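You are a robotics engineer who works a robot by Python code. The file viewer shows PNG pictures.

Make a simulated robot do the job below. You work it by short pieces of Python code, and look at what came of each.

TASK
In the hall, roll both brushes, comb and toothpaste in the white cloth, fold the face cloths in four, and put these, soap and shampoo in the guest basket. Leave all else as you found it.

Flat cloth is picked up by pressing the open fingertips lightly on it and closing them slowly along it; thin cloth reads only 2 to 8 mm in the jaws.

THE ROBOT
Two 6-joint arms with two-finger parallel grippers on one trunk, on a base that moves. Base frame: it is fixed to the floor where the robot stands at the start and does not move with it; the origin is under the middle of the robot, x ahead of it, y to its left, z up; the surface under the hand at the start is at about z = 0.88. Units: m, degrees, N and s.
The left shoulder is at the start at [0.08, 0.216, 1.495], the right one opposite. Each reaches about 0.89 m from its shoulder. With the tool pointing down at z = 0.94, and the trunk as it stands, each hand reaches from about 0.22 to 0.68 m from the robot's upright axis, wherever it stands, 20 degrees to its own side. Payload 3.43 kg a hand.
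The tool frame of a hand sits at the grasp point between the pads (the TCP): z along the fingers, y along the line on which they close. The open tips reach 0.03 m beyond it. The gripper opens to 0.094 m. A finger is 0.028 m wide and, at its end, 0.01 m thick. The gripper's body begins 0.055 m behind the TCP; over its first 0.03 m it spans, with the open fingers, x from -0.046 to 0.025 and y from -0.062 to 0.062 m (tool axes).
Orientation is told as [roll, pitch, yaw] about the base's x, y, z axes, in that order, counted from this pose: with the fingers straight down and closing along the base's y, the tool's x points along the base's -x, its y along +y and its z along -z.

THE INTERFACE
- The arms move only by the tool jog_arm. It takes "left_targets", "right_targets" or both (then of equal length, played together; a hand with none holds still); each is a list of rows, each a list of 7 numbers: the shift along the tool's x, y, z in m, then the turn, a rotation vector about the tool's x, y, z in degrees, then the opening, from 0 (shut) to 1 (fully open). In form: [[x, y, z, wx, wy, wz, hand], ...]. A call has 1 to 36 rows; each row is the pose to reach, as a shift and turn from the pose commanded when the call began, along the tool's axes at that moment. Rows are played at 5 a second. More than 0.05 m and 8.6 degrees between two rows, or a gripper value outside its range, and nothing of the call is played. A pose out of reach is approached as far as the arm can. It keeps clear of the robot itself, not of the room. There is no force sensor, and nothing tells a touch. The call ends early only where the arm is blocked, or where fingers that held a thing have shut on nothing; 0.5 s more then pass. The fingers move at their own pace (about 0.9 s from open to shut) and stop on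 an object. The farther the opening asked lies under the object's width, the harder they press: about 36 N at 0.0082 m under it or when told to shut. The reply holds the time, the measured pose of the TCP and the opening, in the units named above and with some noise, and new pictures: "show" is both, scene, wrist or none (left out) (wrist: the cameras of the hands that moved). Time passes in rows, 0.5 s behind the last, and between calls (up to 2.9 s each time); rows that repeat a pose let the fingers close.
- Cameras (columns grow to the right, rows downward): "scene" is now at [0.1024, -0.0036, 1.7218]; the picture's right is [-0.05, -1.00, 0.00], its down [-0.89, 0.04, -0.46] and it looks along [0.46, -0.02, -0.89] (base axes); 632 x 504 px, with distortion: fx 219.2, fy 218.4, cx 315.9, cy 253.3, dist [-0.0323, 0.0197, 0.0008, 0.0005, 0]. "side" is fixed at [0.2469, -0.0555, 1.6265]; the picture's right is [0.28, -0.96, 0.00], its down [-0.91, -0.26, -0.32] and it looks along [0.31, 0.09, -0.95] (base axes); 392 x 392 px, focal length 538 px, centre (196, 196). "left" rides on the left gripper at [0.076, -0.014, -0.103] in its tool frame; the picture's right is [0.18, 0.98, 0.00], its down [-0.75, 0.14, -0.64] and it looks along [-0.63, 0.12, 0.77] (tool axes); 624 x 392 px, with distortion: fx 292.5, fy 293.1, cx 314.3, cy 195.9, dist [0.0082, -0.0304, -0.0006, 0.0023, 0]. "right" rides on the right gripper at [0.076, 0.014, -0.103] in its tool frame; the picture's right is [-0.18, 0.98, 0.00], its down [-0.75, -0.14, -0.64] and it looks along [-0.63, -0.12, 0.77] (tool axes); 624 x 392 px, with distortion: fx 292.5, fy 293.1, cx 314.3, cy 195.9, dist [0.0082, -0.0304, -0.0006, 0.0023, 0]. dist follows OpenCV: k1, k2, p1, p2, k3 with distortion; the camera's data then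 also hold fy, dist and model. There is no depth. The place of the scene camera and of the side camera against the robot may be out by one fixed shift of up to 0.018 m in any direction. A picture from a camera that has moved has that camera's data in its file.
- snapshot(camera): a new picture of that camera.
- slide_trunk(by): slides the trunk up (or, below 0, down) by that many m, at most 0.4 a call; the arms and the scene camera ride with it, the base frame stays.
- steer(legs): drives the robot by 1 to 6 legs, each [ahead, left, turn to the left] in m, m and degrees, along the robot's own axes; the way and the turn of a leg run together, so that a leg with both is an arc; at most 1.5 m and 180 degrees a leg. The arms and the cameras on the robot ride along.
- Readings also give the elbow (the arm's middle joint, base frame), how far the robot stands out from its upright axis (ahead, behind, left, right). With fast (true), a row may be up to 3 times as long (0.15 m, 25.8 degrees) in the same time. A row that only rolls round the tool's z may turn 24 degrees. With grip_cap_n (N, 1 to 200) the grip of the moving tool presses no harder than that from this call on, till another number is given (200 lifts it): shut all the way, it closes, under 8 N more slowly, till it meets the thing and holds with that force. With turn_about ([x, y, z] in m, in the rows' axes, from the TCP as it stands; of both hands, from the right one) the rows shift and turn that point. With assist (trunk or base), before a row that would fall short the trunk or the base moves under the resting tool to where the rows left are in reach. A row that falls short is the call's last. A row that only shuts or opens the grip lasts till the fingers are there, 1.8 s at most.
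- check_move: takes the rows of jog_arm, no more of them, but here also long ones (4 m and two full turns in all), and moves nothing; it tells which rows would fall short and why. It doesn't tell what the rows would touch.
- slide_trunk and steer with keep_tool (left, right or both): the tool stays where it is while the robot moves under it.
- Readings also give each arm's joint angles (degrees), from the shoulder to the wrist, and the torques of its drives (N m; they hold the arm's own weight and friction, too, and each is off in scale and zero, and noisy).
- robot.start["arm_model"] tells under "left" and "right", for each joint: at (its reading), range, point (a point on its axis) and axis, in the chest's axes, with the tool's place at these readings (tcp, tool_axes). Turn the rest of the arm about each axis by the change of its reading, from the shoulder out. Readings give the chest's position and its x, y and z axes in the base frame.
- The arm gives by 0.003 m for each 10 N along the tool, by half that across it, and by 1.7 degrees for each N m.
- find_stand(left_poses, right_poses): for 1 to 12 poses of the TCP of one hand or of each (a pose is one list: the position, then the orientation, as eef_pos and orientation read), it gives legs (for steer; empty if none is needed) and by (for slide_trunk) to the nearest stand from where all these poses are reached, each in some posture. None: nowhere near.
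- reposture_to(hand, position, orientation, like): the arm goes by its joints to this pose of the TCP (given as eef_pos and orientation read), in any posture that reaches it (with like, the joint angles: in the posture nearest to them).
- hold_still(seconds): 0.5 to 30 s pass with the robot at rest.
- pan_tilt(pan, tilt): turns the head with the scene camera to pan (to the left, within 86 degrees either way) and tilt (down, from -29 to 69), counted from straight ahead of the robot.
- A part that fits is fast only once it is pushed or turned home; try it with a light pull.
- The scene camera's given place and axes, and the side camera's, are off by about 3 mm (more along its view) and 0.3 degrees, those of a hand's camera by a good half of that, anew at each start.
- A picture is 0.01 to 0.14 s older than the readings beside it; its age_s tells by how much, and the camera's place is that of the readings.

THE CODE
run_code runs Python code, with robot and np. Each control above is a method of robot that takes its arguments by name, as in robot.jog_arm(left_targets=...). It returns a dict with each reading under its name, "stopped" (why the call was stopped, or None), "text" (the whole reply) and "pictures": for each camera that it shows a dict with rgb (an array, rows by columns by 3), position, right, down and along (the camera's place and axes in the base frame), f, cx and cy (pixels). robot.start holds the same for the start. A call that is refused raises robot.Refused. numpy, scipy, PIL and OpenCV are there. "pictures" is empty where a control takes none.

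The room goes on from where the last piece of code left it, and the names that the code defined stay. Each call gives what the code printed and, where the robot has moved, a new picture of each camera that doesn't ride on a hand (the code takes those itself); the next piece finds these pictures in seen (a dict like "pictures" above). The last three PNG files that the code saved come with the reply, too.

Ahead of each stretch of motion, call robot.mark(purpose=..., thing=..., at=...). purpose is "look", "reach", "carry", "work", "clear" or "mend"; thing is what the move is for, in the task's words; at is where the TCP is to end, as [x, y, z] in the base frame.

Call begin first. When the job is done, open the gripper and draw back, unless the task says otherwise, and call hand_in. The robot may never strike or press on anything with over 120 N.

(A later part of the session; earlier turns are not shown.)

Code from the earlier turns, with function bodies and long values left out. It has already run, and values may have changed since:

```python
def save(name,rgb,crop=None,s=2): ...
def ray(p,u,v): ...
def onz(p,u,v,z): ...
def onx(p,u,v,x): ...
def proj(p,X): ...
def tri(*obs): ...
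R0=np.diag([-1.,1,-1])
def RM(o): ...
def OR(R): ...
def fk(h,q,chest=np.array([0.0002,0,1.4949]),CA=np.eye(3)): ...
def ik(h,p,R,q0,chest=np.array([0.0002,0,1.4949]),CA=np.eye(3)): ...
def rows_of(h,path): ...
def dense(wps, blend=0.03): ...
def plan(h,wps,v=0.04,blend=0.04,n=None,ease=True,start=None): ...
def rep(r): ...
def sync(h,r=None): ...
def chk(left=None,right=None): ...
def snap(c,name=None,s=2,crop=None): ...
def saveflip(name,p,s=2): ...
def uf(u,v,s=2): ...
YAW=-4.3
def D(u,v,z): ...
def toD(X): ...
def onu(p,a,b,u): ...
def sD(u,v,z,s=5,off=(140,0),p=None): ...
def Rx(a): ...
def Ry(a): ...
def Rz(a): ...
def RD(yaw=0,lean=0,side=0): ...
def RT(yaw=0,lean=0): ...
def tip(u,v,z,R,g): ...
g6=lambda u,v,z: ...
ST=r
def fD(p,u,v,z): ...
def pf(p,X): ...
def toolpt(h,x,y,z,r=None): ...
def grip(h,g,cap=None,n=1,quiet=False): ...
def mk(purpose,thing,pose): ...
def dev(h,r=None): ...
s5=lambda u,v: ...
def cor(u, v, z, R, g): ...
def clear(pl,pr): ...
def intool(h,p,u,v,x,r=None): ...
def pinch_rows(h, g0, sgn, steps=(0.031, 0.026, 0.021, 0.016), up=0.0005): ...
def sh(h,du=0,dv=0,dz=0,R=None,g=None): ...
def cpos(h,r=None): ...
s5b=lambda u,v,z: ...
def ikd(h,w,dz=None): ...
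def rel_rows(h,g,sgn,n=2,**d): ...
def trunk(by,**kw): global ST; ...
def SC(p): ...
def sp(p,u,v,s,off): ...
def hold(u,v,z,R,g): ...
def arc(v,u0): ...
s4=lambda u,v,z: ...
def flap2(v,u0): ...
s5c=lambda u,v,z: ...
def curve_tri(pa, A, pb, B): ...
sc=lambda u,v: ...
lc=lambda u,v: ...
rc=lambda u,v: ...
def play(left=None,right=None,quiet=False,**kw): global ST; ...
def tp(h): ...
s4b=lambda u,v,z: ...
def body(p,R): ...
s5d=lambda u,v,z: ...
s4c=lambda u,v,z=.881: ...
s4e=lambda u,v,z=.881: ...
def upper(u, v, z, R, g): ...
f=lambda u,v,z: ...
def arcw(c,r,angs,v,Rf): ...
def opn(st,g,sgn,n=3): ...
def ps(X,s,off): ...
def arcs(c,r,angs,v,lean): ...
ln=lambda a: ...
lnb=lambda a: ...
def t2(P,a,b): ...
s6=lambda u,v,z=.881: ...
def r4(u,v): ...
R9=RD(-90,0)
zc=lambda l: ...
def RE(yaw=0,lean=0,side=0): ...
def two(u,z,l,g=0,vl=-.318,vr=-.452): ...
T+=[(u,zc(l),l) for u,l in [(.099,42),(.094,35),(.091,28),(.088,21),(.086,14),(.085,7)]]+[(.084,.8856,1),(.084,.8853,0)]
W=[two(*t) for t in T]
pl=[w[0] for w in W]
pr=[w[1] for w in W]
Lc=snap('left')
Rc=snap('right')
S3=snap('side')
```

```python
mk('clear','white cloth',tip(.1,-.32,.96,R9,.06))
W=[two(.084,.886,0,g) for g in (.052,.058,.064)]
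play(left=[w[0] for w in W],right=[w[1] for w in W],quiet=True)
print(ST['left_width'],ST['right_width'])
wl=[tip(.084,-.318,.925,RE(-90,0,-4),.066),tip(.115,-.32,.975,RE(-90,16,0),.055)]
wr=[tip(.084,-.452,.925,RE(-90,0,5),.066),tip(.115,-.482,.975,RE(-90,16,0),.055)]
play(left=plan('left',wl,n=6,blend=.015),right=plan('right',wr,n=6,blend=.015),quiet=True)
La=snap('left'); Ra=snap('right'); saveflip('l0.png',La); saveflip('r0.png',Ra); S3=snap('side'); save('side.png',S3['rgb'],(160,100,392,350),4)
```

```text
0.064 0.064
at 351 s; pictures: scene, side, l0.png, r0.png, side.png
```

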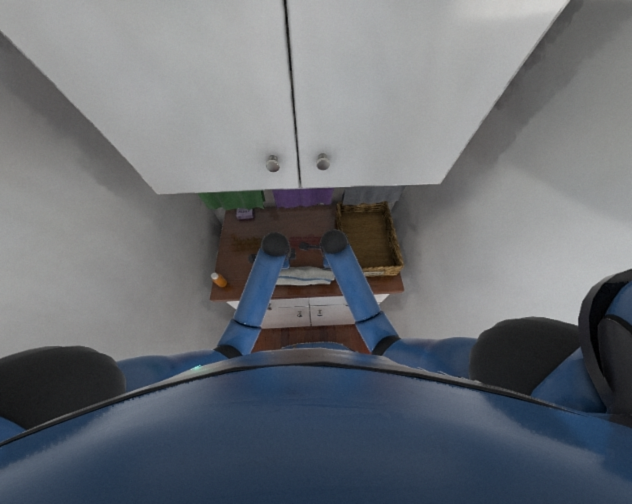

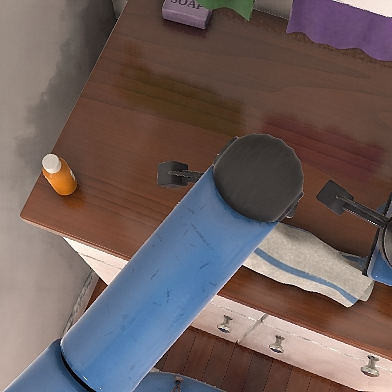

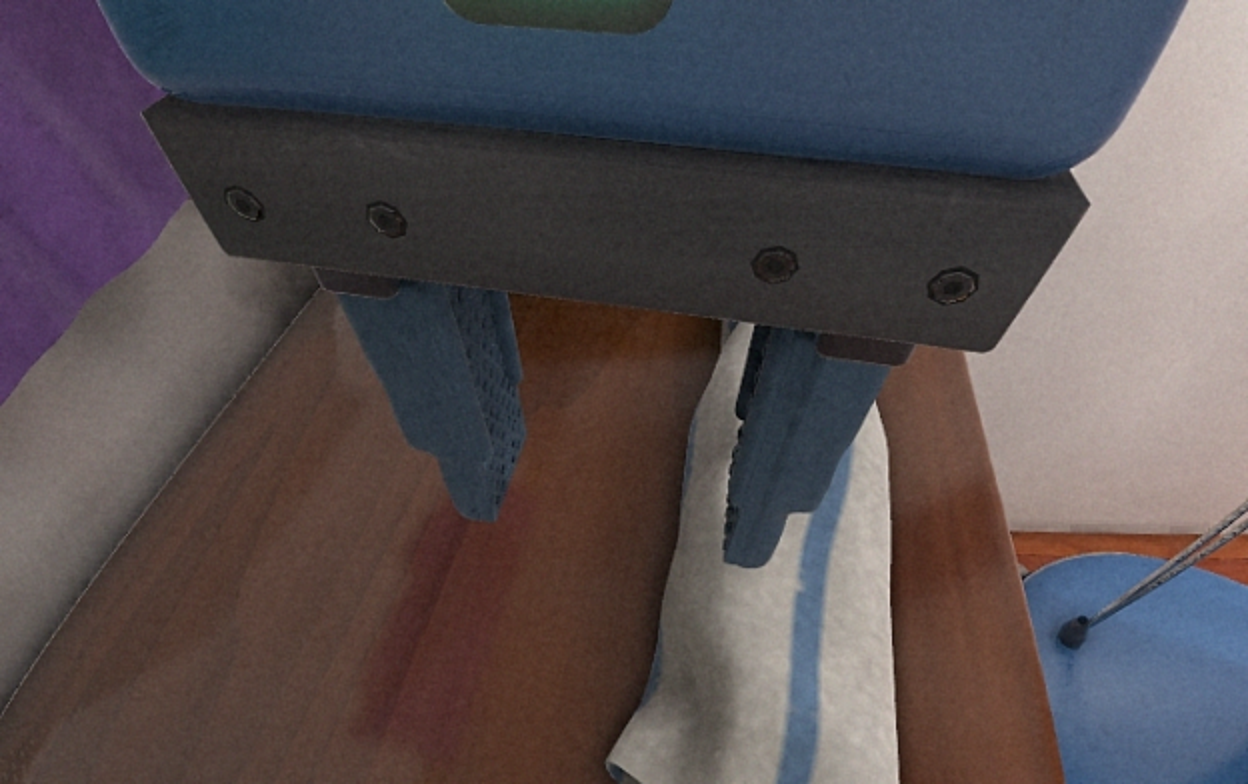

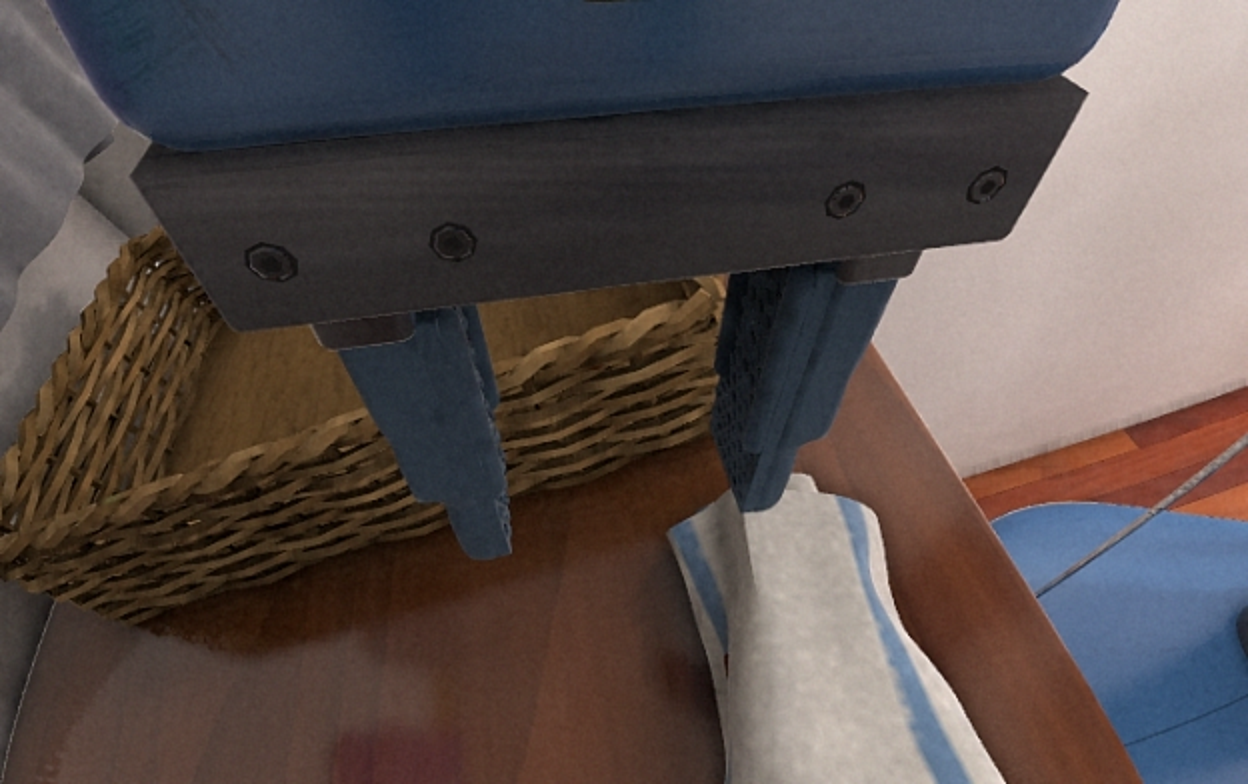

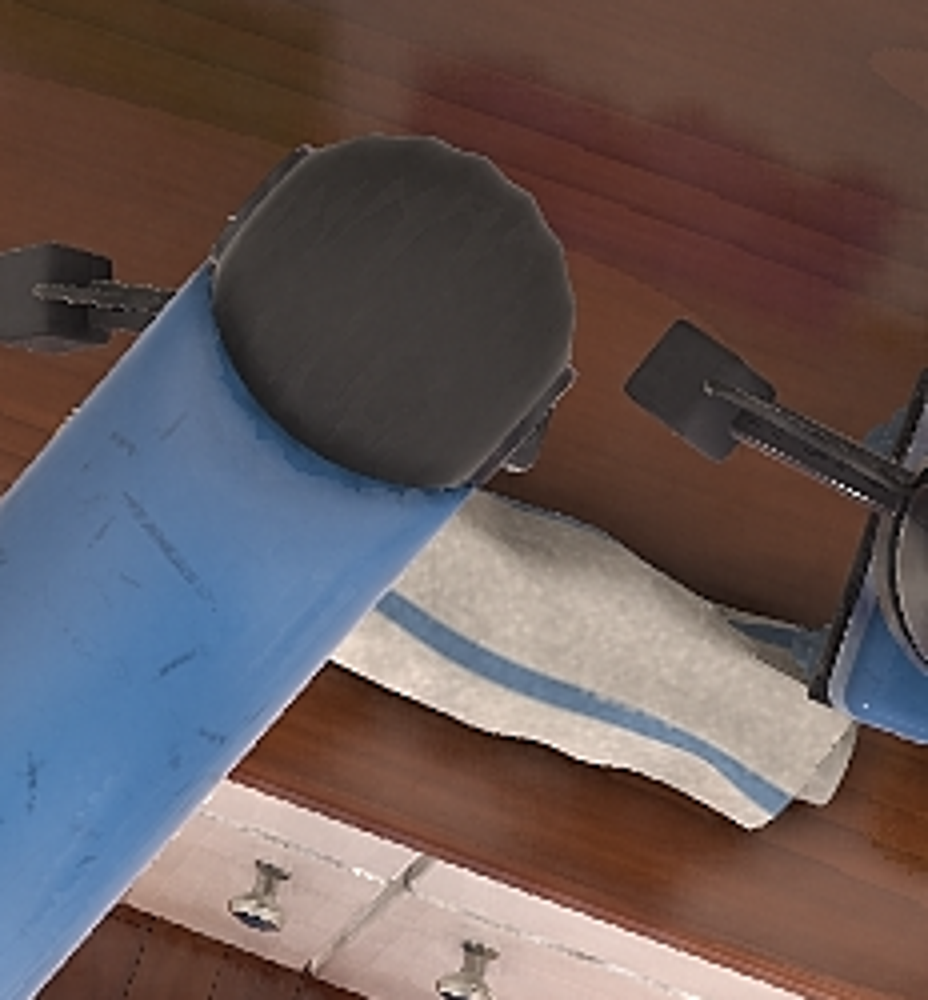

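```python
save('r0.png',np.asarray(Ra['rgb'])[::-1,::-1],(310,220,510,392),6)
save('scene.png',snap('scene')['rgb'],(250,220,360,300),9)
print(fD(Ra,727,662,.885),fD(Ra,727,662,.895))
for q in [(330,660),(480,735),(620,767),(755,827),(826,803)]: print('near',s4e(*q,.892))
for q in [(480,492),(600,533),(710,603),(810,630)]: print('far',s4e(*q,.888))
for q in [(385,603),(560,693),(700,750),(780,810)]: print('s3',s4e(*q,.905))
```

```text
[ 0.1059 -0.4561  0.885 ] [ 0.1053 -0.4538  0.895 ]
near [ 0.0414 -0.3335  0.892 ]
near [ 0.0347 -0.3898  0.892 ]
near [ 0.0409 -0.4377  0.892 ]
near [ 0.0374 -0.486   0.892 ]
near [ 0.0535 -0.5064  0.892 ]
far [ 0.1184 -0.364   0.888 ]
far [ 0.1188 -0.4084  0.888 ]
far [ 0.1079 -0.4517  0.888 ]
far [ 0.1108 -0.487   0.888 ]
s3 [ 0.0638 -0.3446  0.905 ]
s3 [ 0.0549 -0.4097  0.905 ]
s3 [ 0.0528 -0.4592  0.905 ]
s3 [ 0.0429 -0.4895  0.905 ]
at 351 s; pictures: r0.png, scene.png
```

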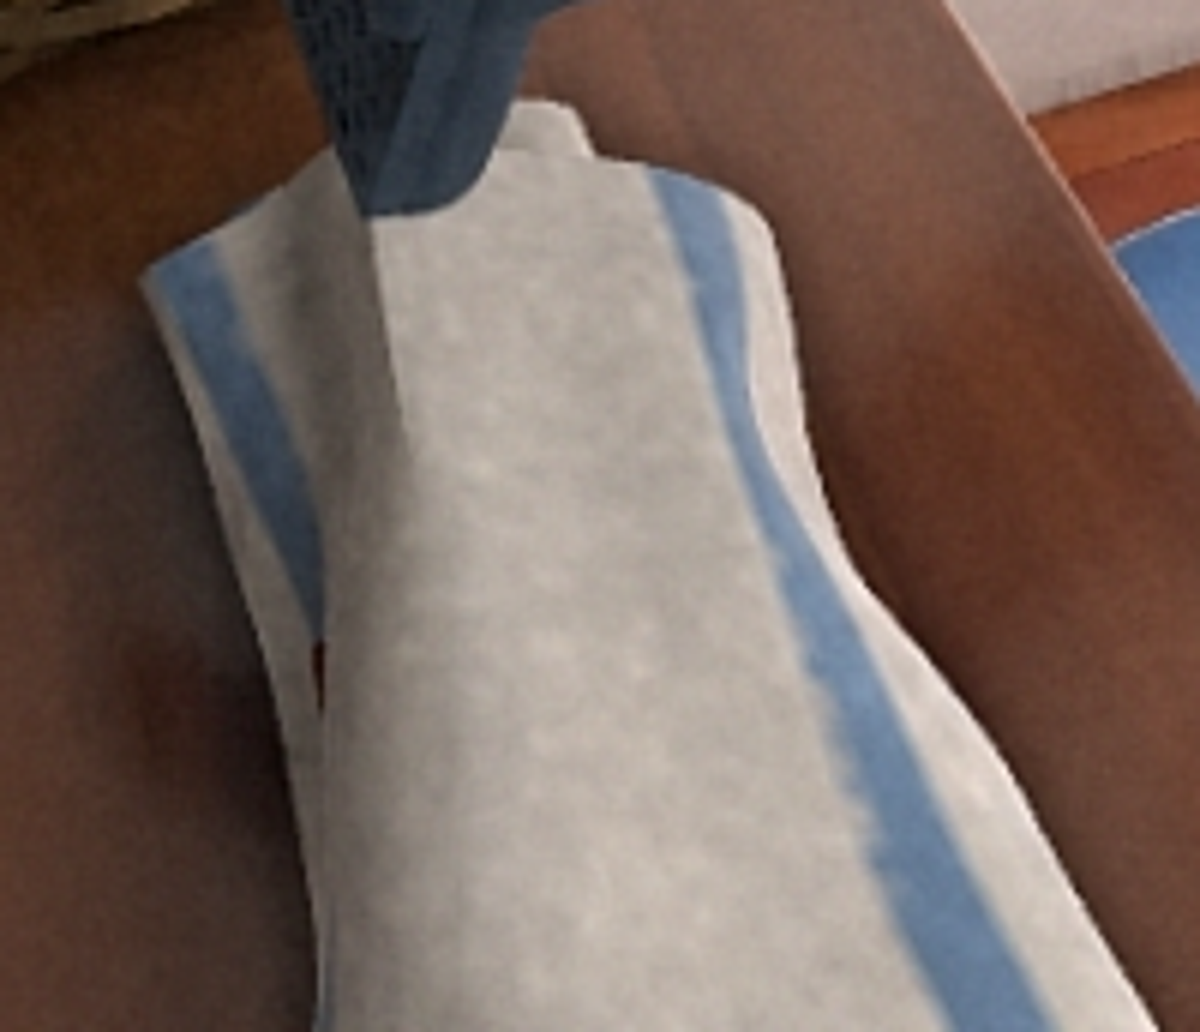

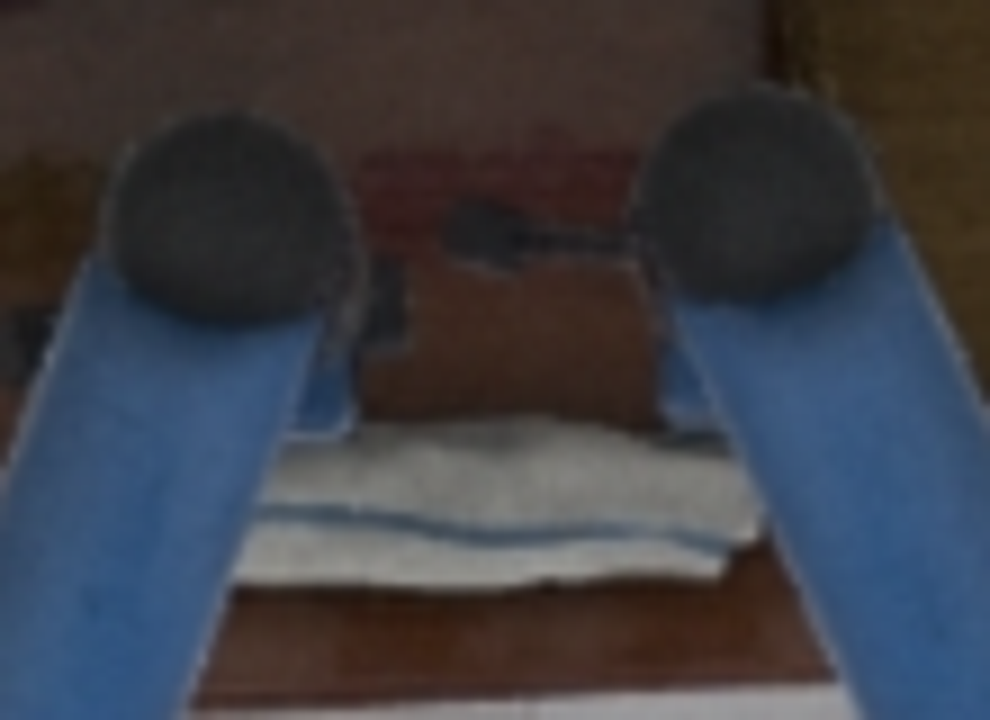

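```python
LAM=63
RG=RE(-90,LAM,0)
ax=np.array([np.sin(np.radians(LAM)),-np.cos(np.radians(LAM))]); ay=np.array([np.cos(np.radians(LAM)),np.sin(np.radians(LAM))])
RAIL=np.array([.347,1.12])
def rp(v,a,b,g,R=None):
    # tips at a along the fingers past the rail's axis, b across (up), opening g
    q=RAIL+a*ax+b*ay; return tip(q[0],v,q[1],RG if R is None else R,g)
wl=[tip(.19,-.3225,1.07,RE(-90,42,0),.05),rp(-.3225,-.045,0,.045)]
wr=[tip(.19,-.4825,1.07,RE(-90,42,0),.05),rp(-.4825,-.045,0,.045)]
pl=plan('left',wl,n=10,blend=.04); pr=plan('right',wr,n=10,blend=.04)
chk(pl+[rp(-.3225,.02,0,.045)],pr+[rp(-.4825,.02,0,.045)])
def wr_(p): return toD(p[0]-.205*p[1][:,2])
for a in pl+[rp(-.3225,.02,0,.045)]:
    w=wr_(a); print(w.round(3),round(float(np.hypot(max(0,.17-w[0]),max(0,1.295-w[2]))),3))
print(ikd('left',rp(-.3225,.02,0,.045)),ikd('right',rp(-.4825,.02,0,.045)))
print(ikd('left',rp(-.05,.02,0,.045)),ikd('right',rp(-.21,.02,0,.045)),ikd('left',rp(-.595,.02,0,.045)),ikd('right',rp(-.755,.02,0,.045)))
```

```text
11 rows; every row is in reach
[ 0.048 -0.32   1.207] 0.151
[ 0.043 -0.321  1.218] 0.149
[ 0.039 -0.321  1.228] 0.147
[ 0.035 -0.322  1.236] 0.147
[ 0.034 -0.322  1.243] 0.146
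[ 0.043 -0.322  1.246] 0.136
[ 0.059 -0.322  1.248] 0.121
[ 0.075 -0.323  1.248] 0.106
[ 0.091 -0.322  1.248] 0.092
[ 0.098 -0.322  1.247] 0.087
[ 0.155 -0.322  1.218] 0.079
(np.True_, array([-17.8,  17. ,   0. ,  88.3, -22.2, -45.6, -65.9]), array([-0.15, -0.23,  1.17])) (np.True_, array([-16.9,  16.6,   0. ,  88.9, -21.4, -45.6, 113.2]), array([-0.15, -0.57,  1.17]))
(np.True_, array([  17. ,   16.8,    0. ,   88.6,   21.5,  -45.5, -113.4]), array([-0.15, -0.14,  1.17])) (np.True_, array([-42.9,  44.2,   0. ,  42.8, -55.4, -47.6, 157.3]), array([-0.08, -0.42,  1.27])) (np.True_, array([-43.4,  45.7,   0. ,  39.9, -56.6, -47.1, -20.9]), array([-0.07, -0.38,  1.28])) (np.True_, array([ 17.9,  16.9,   0. ,  88.5,  22.4, -45.8,  65.7]), array([-0.15, -0.66,  1.17]))
at 351 s; pictures: scene, side
```

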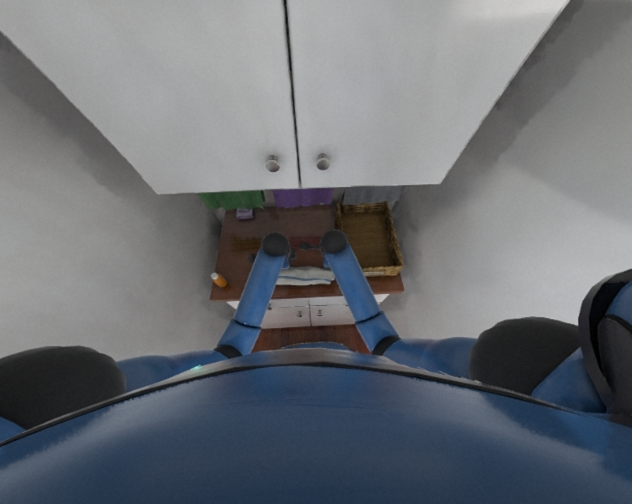

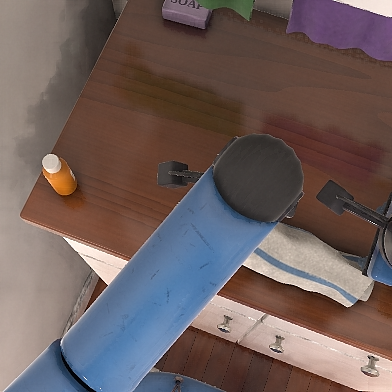

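```python
Sc=snap('scene')
def onu(p,a,b,u):
    o,d=ray(p,a,b); o2=toD(o); d2=toD(o+d)-o2; t=(u-o2[0])/d2[0]; return (o2+t*d2).round(3)
kn=[onu(SC(Sc),272,172,.145),onu(SC(Sc),322,170,.145),onu(SC(Sc),298,188,.17)]
print(kn)
if min(kn[0][2],kn[1][2])>1.315:
    mk('reach','purple face cloth',pl[-1])
    play(left=pl[:6],right=pr[:6],quiet=True,grip_cap_n=25)
    La=snap('left'); Ra=snap('right')
    play(left=pl[6:],right=pr[6:],quiet=True)
    print(dev('left'),dev('right'))
    Lb=snap('left'); Rb=snap('right'); S3=snap('side')
    def pair(name,a,b): save(name,np.vstack([np.asarray(a['rgb'])[::-1,::-1],np.asarray(b['rgb'])[::-1,::-1]]),None,2)
    pair('a.png',La,Ra); saveflip('l0.png',Lb); saveflip('r0.png',Rb)
```

```text
[array([ 0.145, -0.328,  1.373]), array([ 0.145, -0.444,  1.374]), array([ 0.17 , -0.383,  1.293])]
(array([ 0.6157, -0.2552, -0.6493]), array([ 0.1,  0.1, -0.2])) (array([-0.972 , -0.5254,  2.0507]), array([ 0.2, -0.1, -0. ]))
at 355 s; pictures: scene, side, a.png, l0.png, r0.png
```

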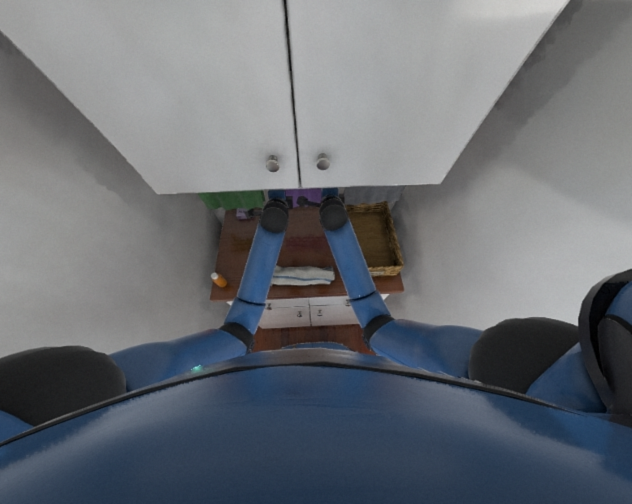

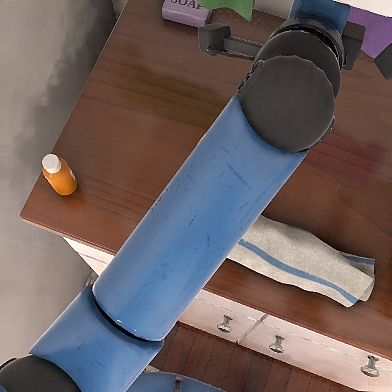

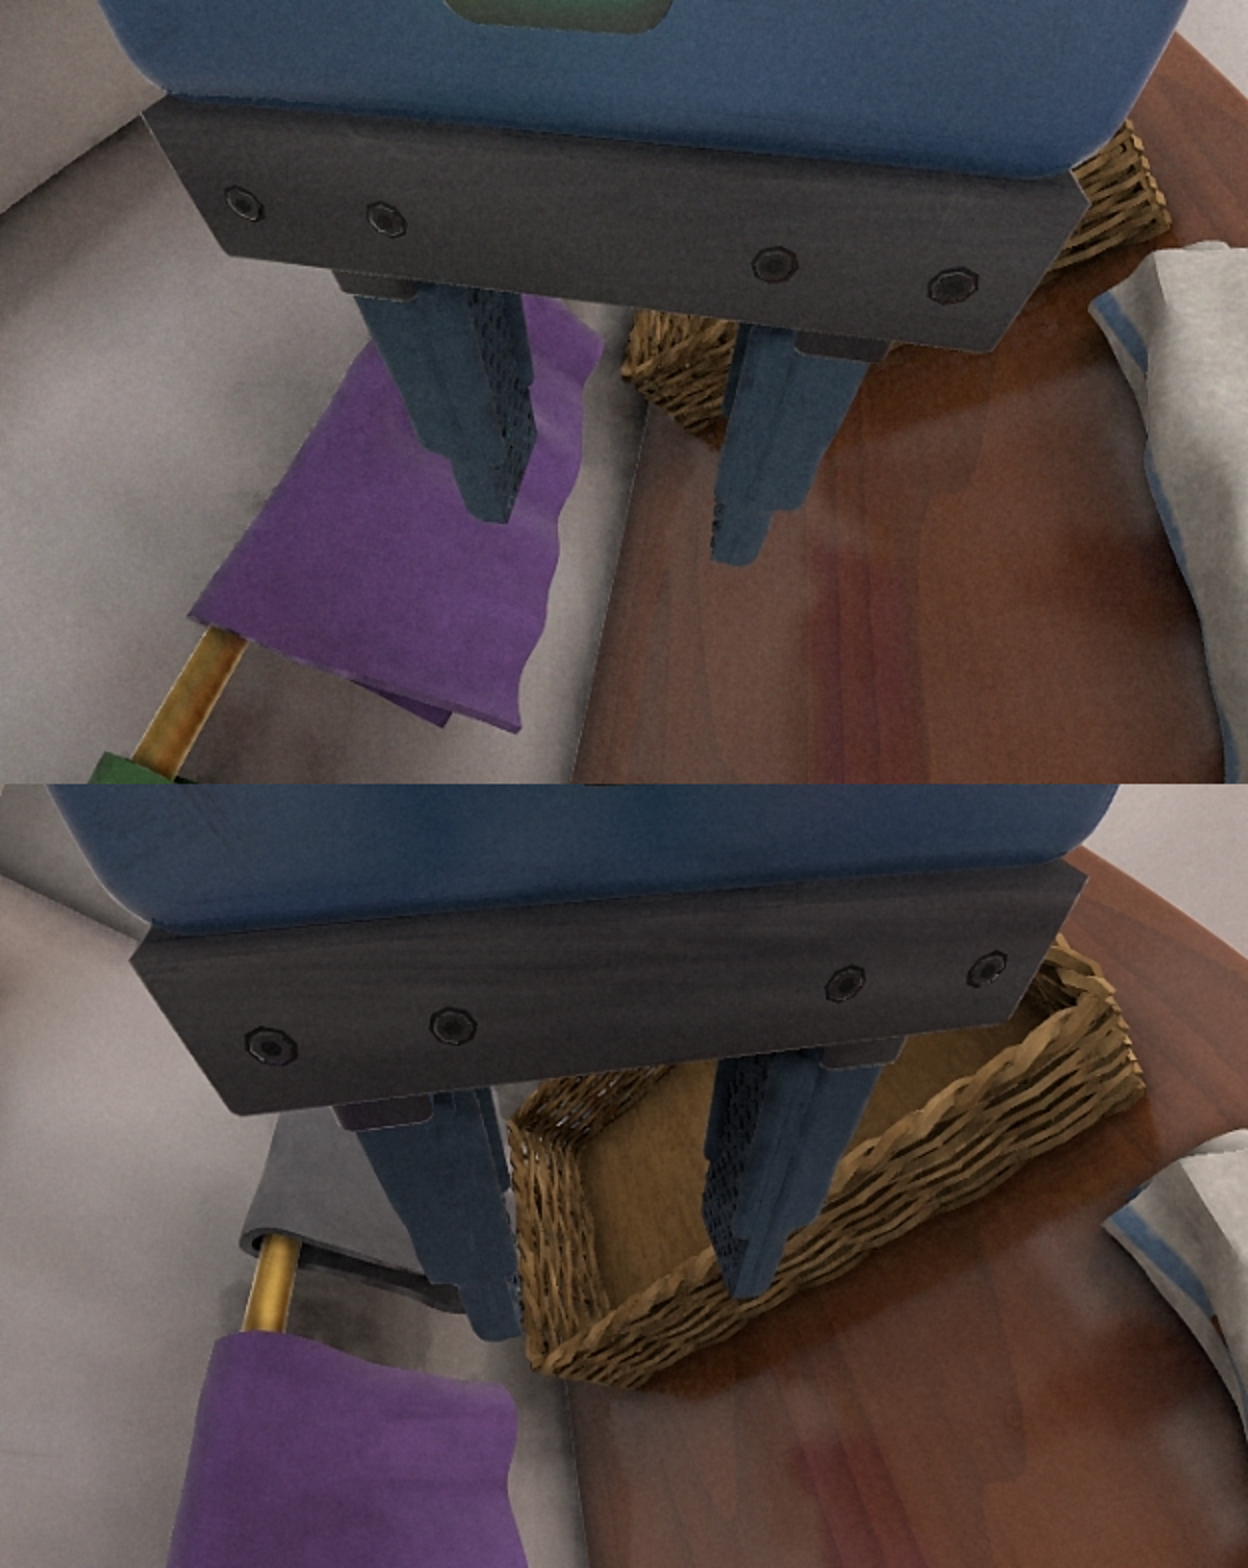

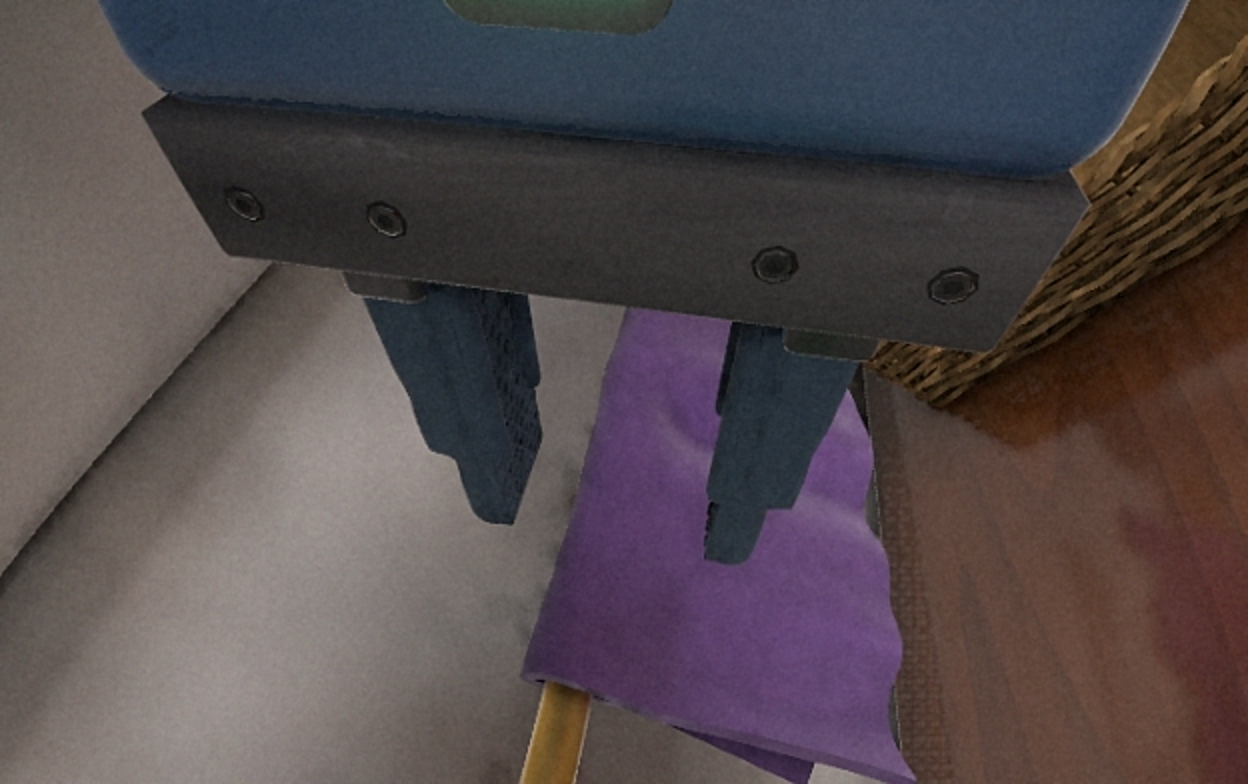

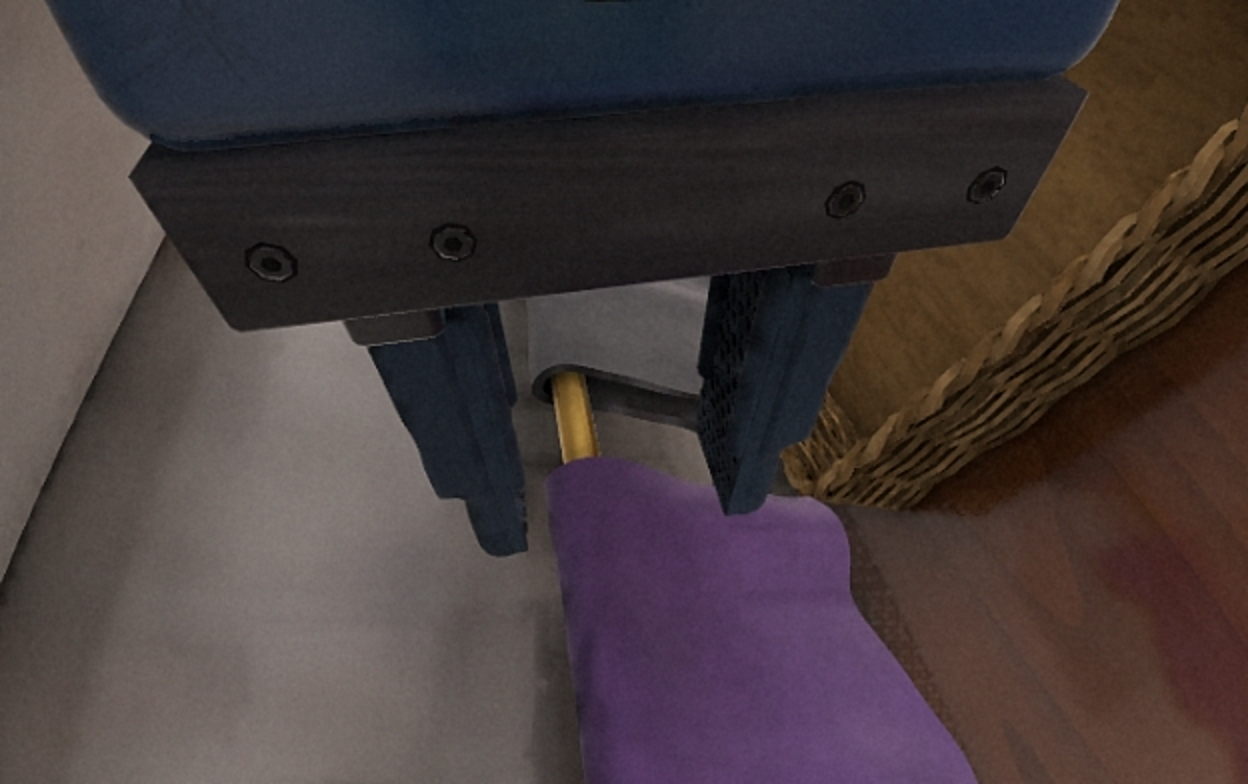

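```python
def rayD(p,a,b):
    o,d=ray(p,*uf(a,b)); o2=toD(o); return o2,toD(o+d)-o2
def ang(p,a,b):
    o,d=rayD(p,a,b); return o[[0,2]],np.degrees(np.arctan2(d[2],d[0]))
E={'La':(La,[((200,642),(240,655)),((140,748),(181,765))]),
   'Ra':(Ra,[((259,1255-784),(299,1260-784)),((246,1322-784),(289,1326-784))]),
   'Lb':(Lb,[((539,700),(588,710)),((522,775),(574,780))]),
   'Rb':(Rb,[((553,395),(587,392)),((562,455),(598,450))])}
def refine(p,a,b):
    # gold run along the line a-b, extended
    im=np.asarray(p['rgb'])[::-1,::-1].astype(float); a=np.array(a,float);b=np.array(b,float)
    t=np.linspace(-.4,1.4,181); P=(a+t[:,None]*(b-a))/2-.25
    from scipy.ndimage import map_coordinates as mc
    c=np.stack([mc(im[...,k],[P[:,1],P[:,0]],order=1,mode='nearest') for k in range(3)],1)
    s=(c[:,0]-c[:,2])/(c.sum(1)+1); i=np.where(s>.17)[0]
    return a+t[i[0]]*(b-a),a+t[i[-1]]*(b-a),t[i[0]],t[i[-1]]
obs=[]
for n,(p,L) in E.items():
    for a,b in L:
        a2,b2,t0,t1=refine(p,a,b)
        o,a1=ang(p,*a);_,b1=ang(p,*b); print(n,o.round(4),round((a1+b1)/2,2),round(abs(a1-b1),2),round(t0,2),round(t1,2)); obs.append((n,o,(a1+b1)/2,abs(a1-b1)))
def fit(sel):
    A=[];B=[]
    for n,o,a,w in obs:
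        if n in sel:
            nn=np.array([-np.sin(np.radians(a)),np.cos(np.radians(a))]);A.append(nn);B.append(nn@o)
    x=np.linalg.lstsq(np.array(A),np.array(B),rcond=None)[0]
    return x.round(4),[round(np.linalg.norm(x-o)*np.radians(w),4) for n,o,a,w in obs if n in sel]
print(fit(['La','Lb']),fit(['Ra','Rb']))
```

```text
La [0.1097 1.1646] -9.69 3.0 0.02 0.98
La [0.1097 1.1646] -9.75 2.95 -0.04 0.95
Ra [0.1268 1.1877] -15.45 3.55 0.06 1.0
Ra [0.1268 1.1877] -15.64 3.52 -0.01 0.88
Lb [0.1841 1.1872] -20.32 4.37 0.09 0.98
Lb [0.1841 1.1872] -20.37 4.24 0.04 0.97
Rb [0.1941 1.2157] -29.76 4.3 -0.11 1.05
Rb [0.1941 1.2157] -29.71 4.24 -0.06 1.02
(array([0.3612, 1.1215]), [np.float64(0.0134), np.float64(0.0131), np.float64(0.0144), np.float64(0.014)]) (array([0.3536, 1.1246]), [np.float64(0.0146), np.float64(0.0145), np.float64(0.0138), np.float64(0.0136)])
at 355 s; pictures: none, as the robot has not moved
```

```python
print(fit(['La','Lb','Ra','Rb']))
RAIL=np.array([.357,1.123])
print('left edge',onu(Lb,*uf(565,686),.346),onu(La,*uf(228,630),.346),'green right',onu(La,*uf(150,766),.346))
print('right edge',onu(Rb,*uf(590,458),.347),onu(Ra,*uf(270,1332-784),.346),'grey left',onu(Rb,*uf(575,368),.347))
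X,e=tri((La,*uf(520,728)),(Lb,*uf(914,778))); print('front hem left',toD(X),e)
X,e=tri((La,*uf(443,725)),(Lb,*uf(806,783))); print('back hem left',toD(X),e)
BL,BR=.0003,-.0014
pl=plan('left',[rp(-.3225,-.02,-.002+BL,.036),rp(-.3225,.009,-.002+BL,.036)],n=6,blend=.008)
pr=plan('right',[rp(-.4825,-.02,-.002+BR,.036),rp(-.4825,.018,-.002+BR,.036)],n=6,blend=.008)
mk('reach','purple face cloth',pl[-1])
play(left=pl,right=pr,quiet=True)
print(dev('left'),dev('right'),ST['left_width'],ST['right_width'])
Lc=snap('left'); Rc=snap('right'); saveflip('l0.png',Lc); saveflip('r0.png',Rc)
```

```text
(array([0.3574, 1.1228]), [np.float64(0.0132), np.float64(0.0129), np.float64(0.0149), np.float64(0.0147), np.float64(0.0141), np.float64(0.0137), np.float64(0.0141), np.float64(0.0139)])
left edge [ 0.346 -0.284  1.128] [ 0.346 -0.285  1.125] green right [ 0.346 -0.245  1.125]
right edge [ 0.347 -0.524  1.125] [ 0.346 -0.522  1.125] grey left [ 0.347 -0.568  1.124]
front hem left [ 0.3399 -0.2874  1.0074] [0.0003, 0.0003]
back hem left [ 0.369  -0.2833  1.0263] [0.0001, 0.0001]
(array([ 0.6045,  0.1445, -1.0191]), array([ 0.1,  0.1, -0.1])) (array([-0.684 , -0.4608,  2.4815]), array([ 0.1, -0.1, -0.1])) 0.0359 0.0359
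at 356 s; pictures: scene, side, l0.png, r0.png
```

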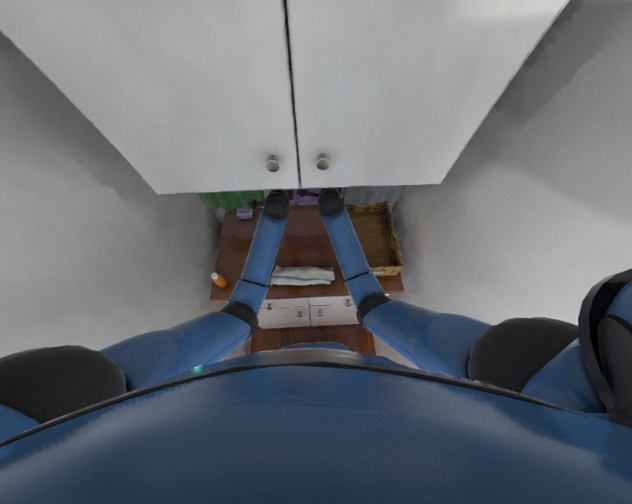

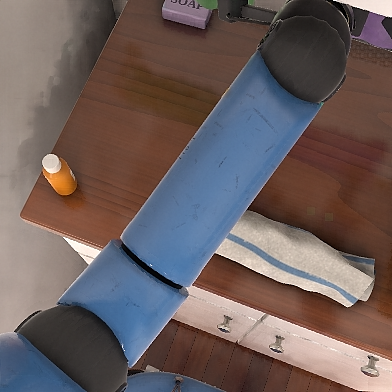

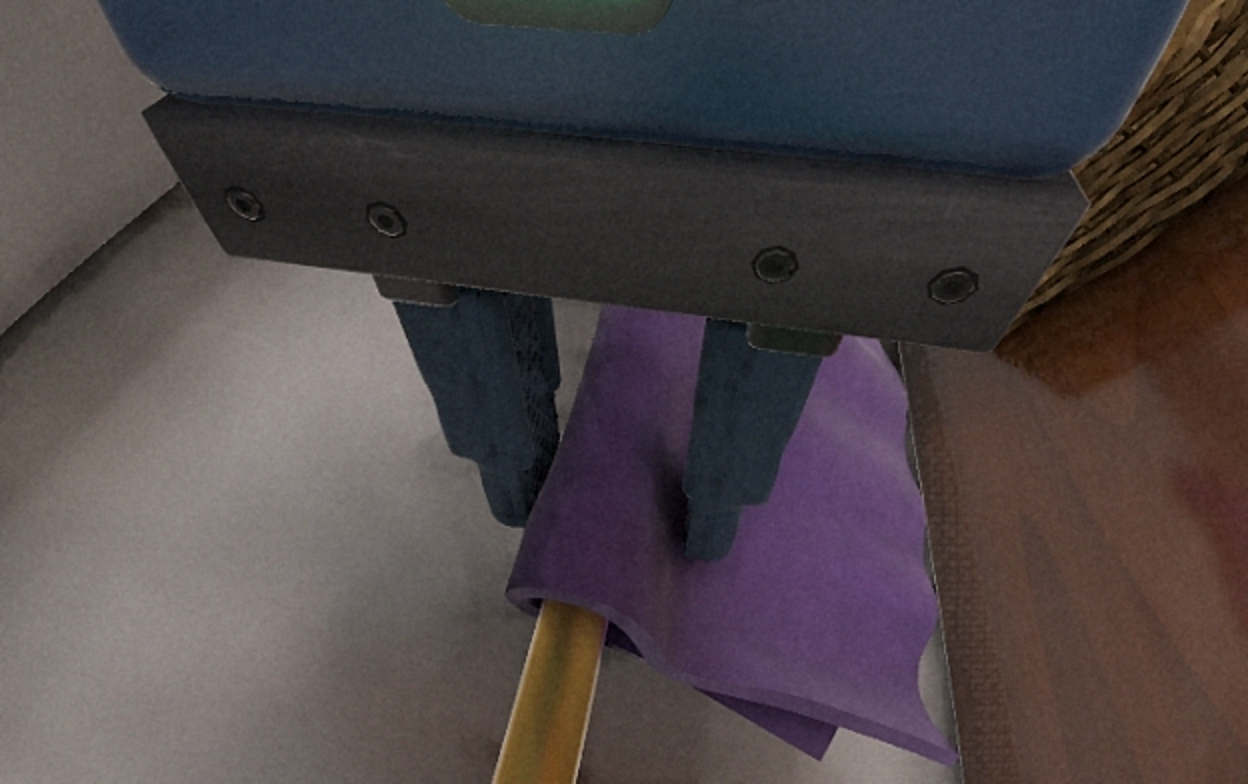

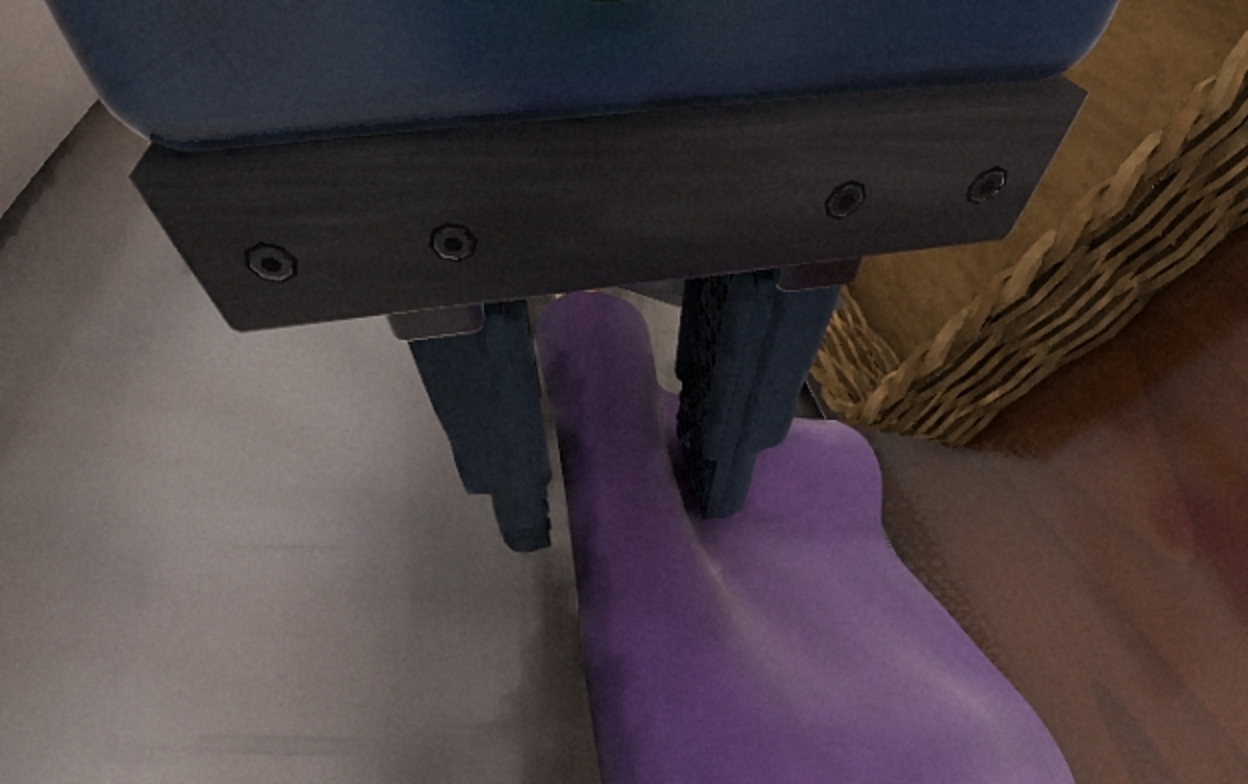

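```python
print(pf(Lc,np.array([D(.3399,-.2874,1.0074),D(.369,-.2833,1.0263)])))
def onv(p,a,b,v):
    o,d=rayD(p,a,b); return (o+d*(v-o[1])/d[1]).round(3)
BL,BR=.0005,-.0018
pl=[rp(-.3225,.009,BL,.028),rp(-.3225,.009,BL,0)]; pr=[rp(-.4825,.018,BR,.028),rp(-.4825,.018,BR,0)]
mk('work','purple face cloth',rp(-.3225,-.03,0,0))
play(left=pl,right=pr,quiet=True,grip_cap_n=10)
print(dev('left'),dev('right'),ST['left_width'],ST['right_width'])
```

```text
[[1037.  744.]
 [ 886.  754.]]
(array([ 0.3337, -0.2019, -1.0793]), array([ 0.1, -0. , -0.1])) (array([-0.5129, -0.3933,  2.1559]), array([ 0.1, -0. , -0. ])) 0.0195 0.0215
at 358 s; pictures: scene, side
```

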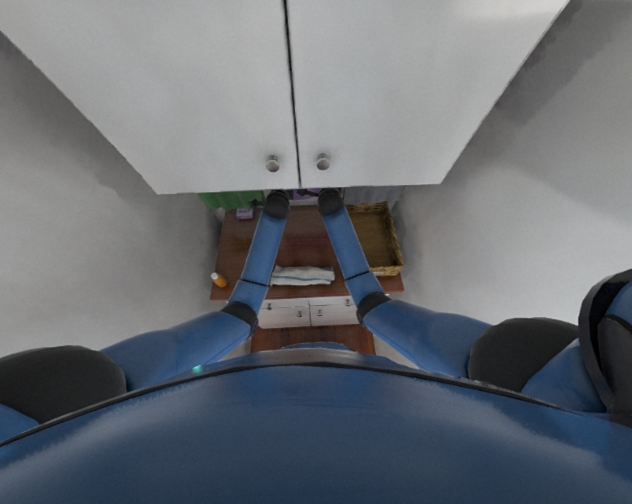

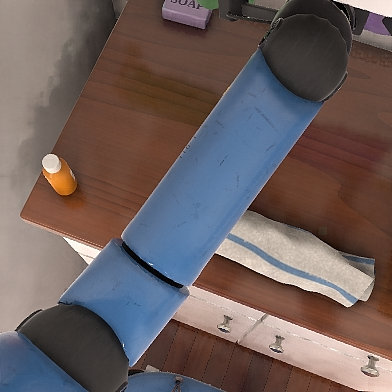

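```python
pl=[rp(-.3225,a,BL,0) for a in np.linspace(.009,-.026,9)[1:]]; pr=[rp(-.4825,a,BR,0) for a in np.linspace(.018,-.026,9)[1:]]
play(left=pl,right=pr,quiet=True)
print(dev('left'),dev('right'),ST['left_width'],ST['right_width'])
Lc=snap('left'); Rc=snap('right'); saveflip('l0.png',Lc); saveflip('r0.png',Rc)
```

```text
(array([0.6107, 0.0815, 0.231 ]), array([ 0.2, -0. , -0.1])) (array([-1.4735,  0.2972,  2.9803]), array([ 0.2, -0.1, -0. ])) 0.007 0.0086
at 361 s; pictures: scene, side, l0.png, r0.png
```

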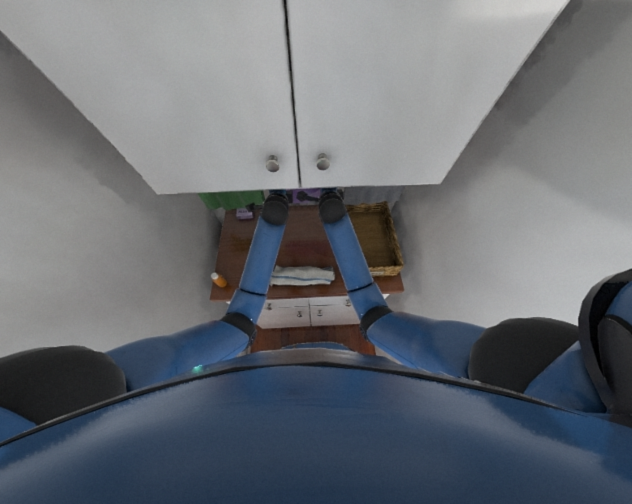

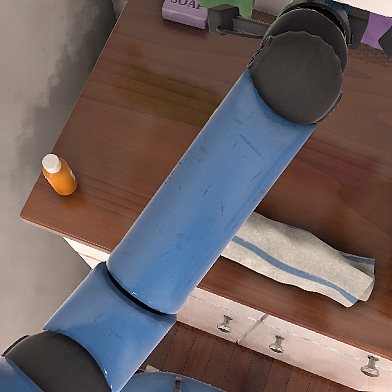

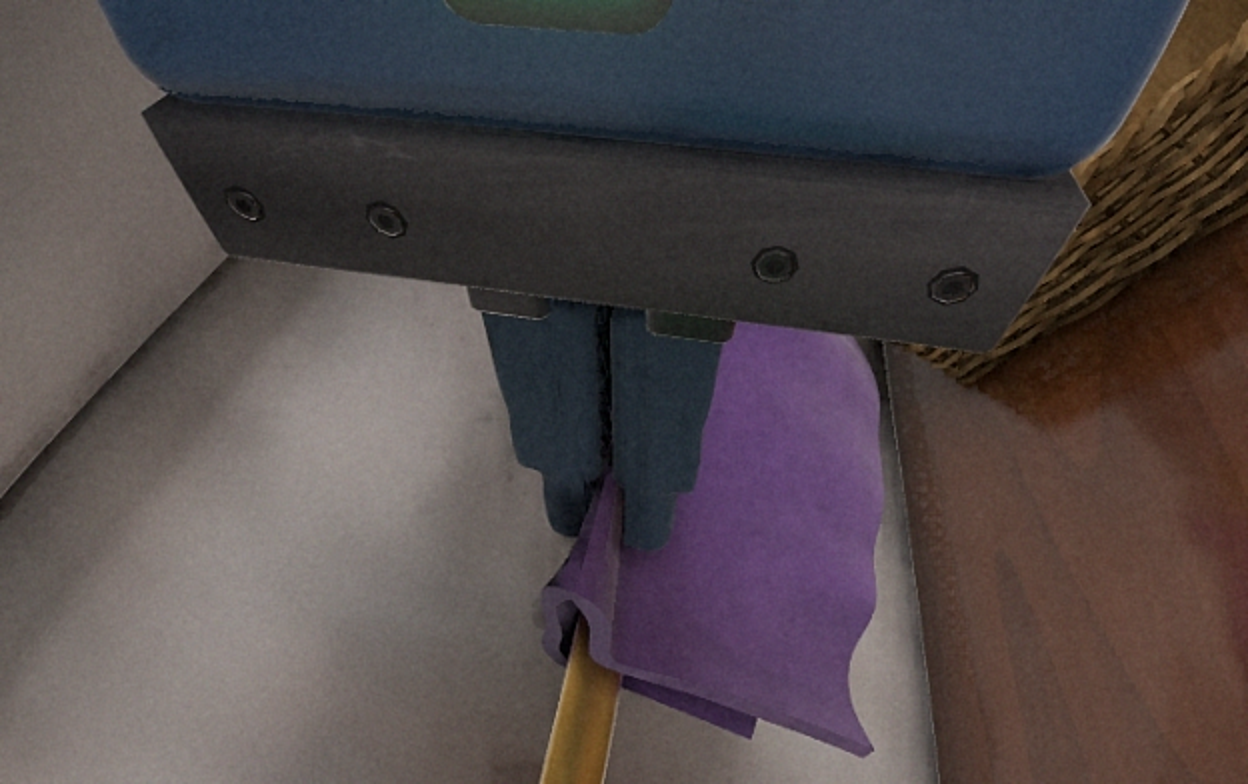

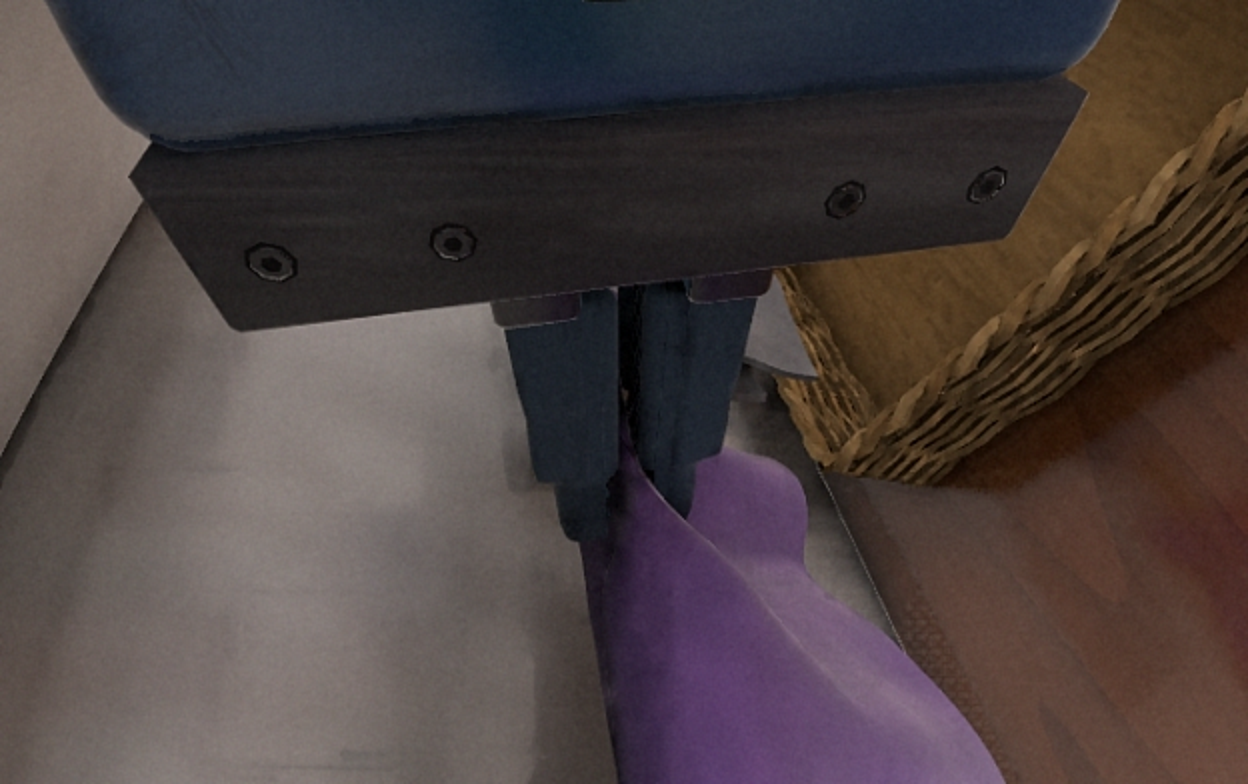

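```python
def both(u,z,l,vl,vr,g=0): return tip(u,vl,z,RE(-90,l),g),tip(u,vr,z-.002,RE(-90,l),g)
W=[both(.29,1.14,62,-.3225,-.4825),both(.238,1.115,56,-.320,-.481),both(.245,1.05,48,-.314,-.475),both(.275,1.005,42,-.31,-.471)]
pl=plan('left',[w[0] for w in W],n=12,blend=.03); pr=plan('right',[w[1] for w in W],n=12,blend=.03)
print([ (wr_(a).round(3)[[0,2]]).tolist() for a in pl])
mk('carry','purple face cloth',pl[-1])
play(left=pl,right=pr,quiet=True,grip_cap_n=15)
print(dev('left'),dev('right'),ST['left_width'],ST['right_width'])
Lc=snap('left'); Rc=snap('right'); saveflip('l0.png',Lc); saveflip('r0.png',Rc)
```

```text
[[0.116, 1.244], [0.097, 1.247], [0.08, 1.25], [0.064, 1.249], [0.051, 1.247], [0.048, 1.24], [0.056, 1.227], [0.065, 1.215], [0.078, 1.203], [0.096, 1.192], [0.111, 1.183], [0.118, 1.18]]
(array([ 0.1936,  0.5575, -0.3943]), array([-0.1,  0.1,  0.3])) (array([-0.1149,  0.2804,  2.5057]), array([ 0.1, -0.2, -0.3])) 0.0066 0.0082
at 364 s; pictures: scene, side, l0.png, r0.png
```

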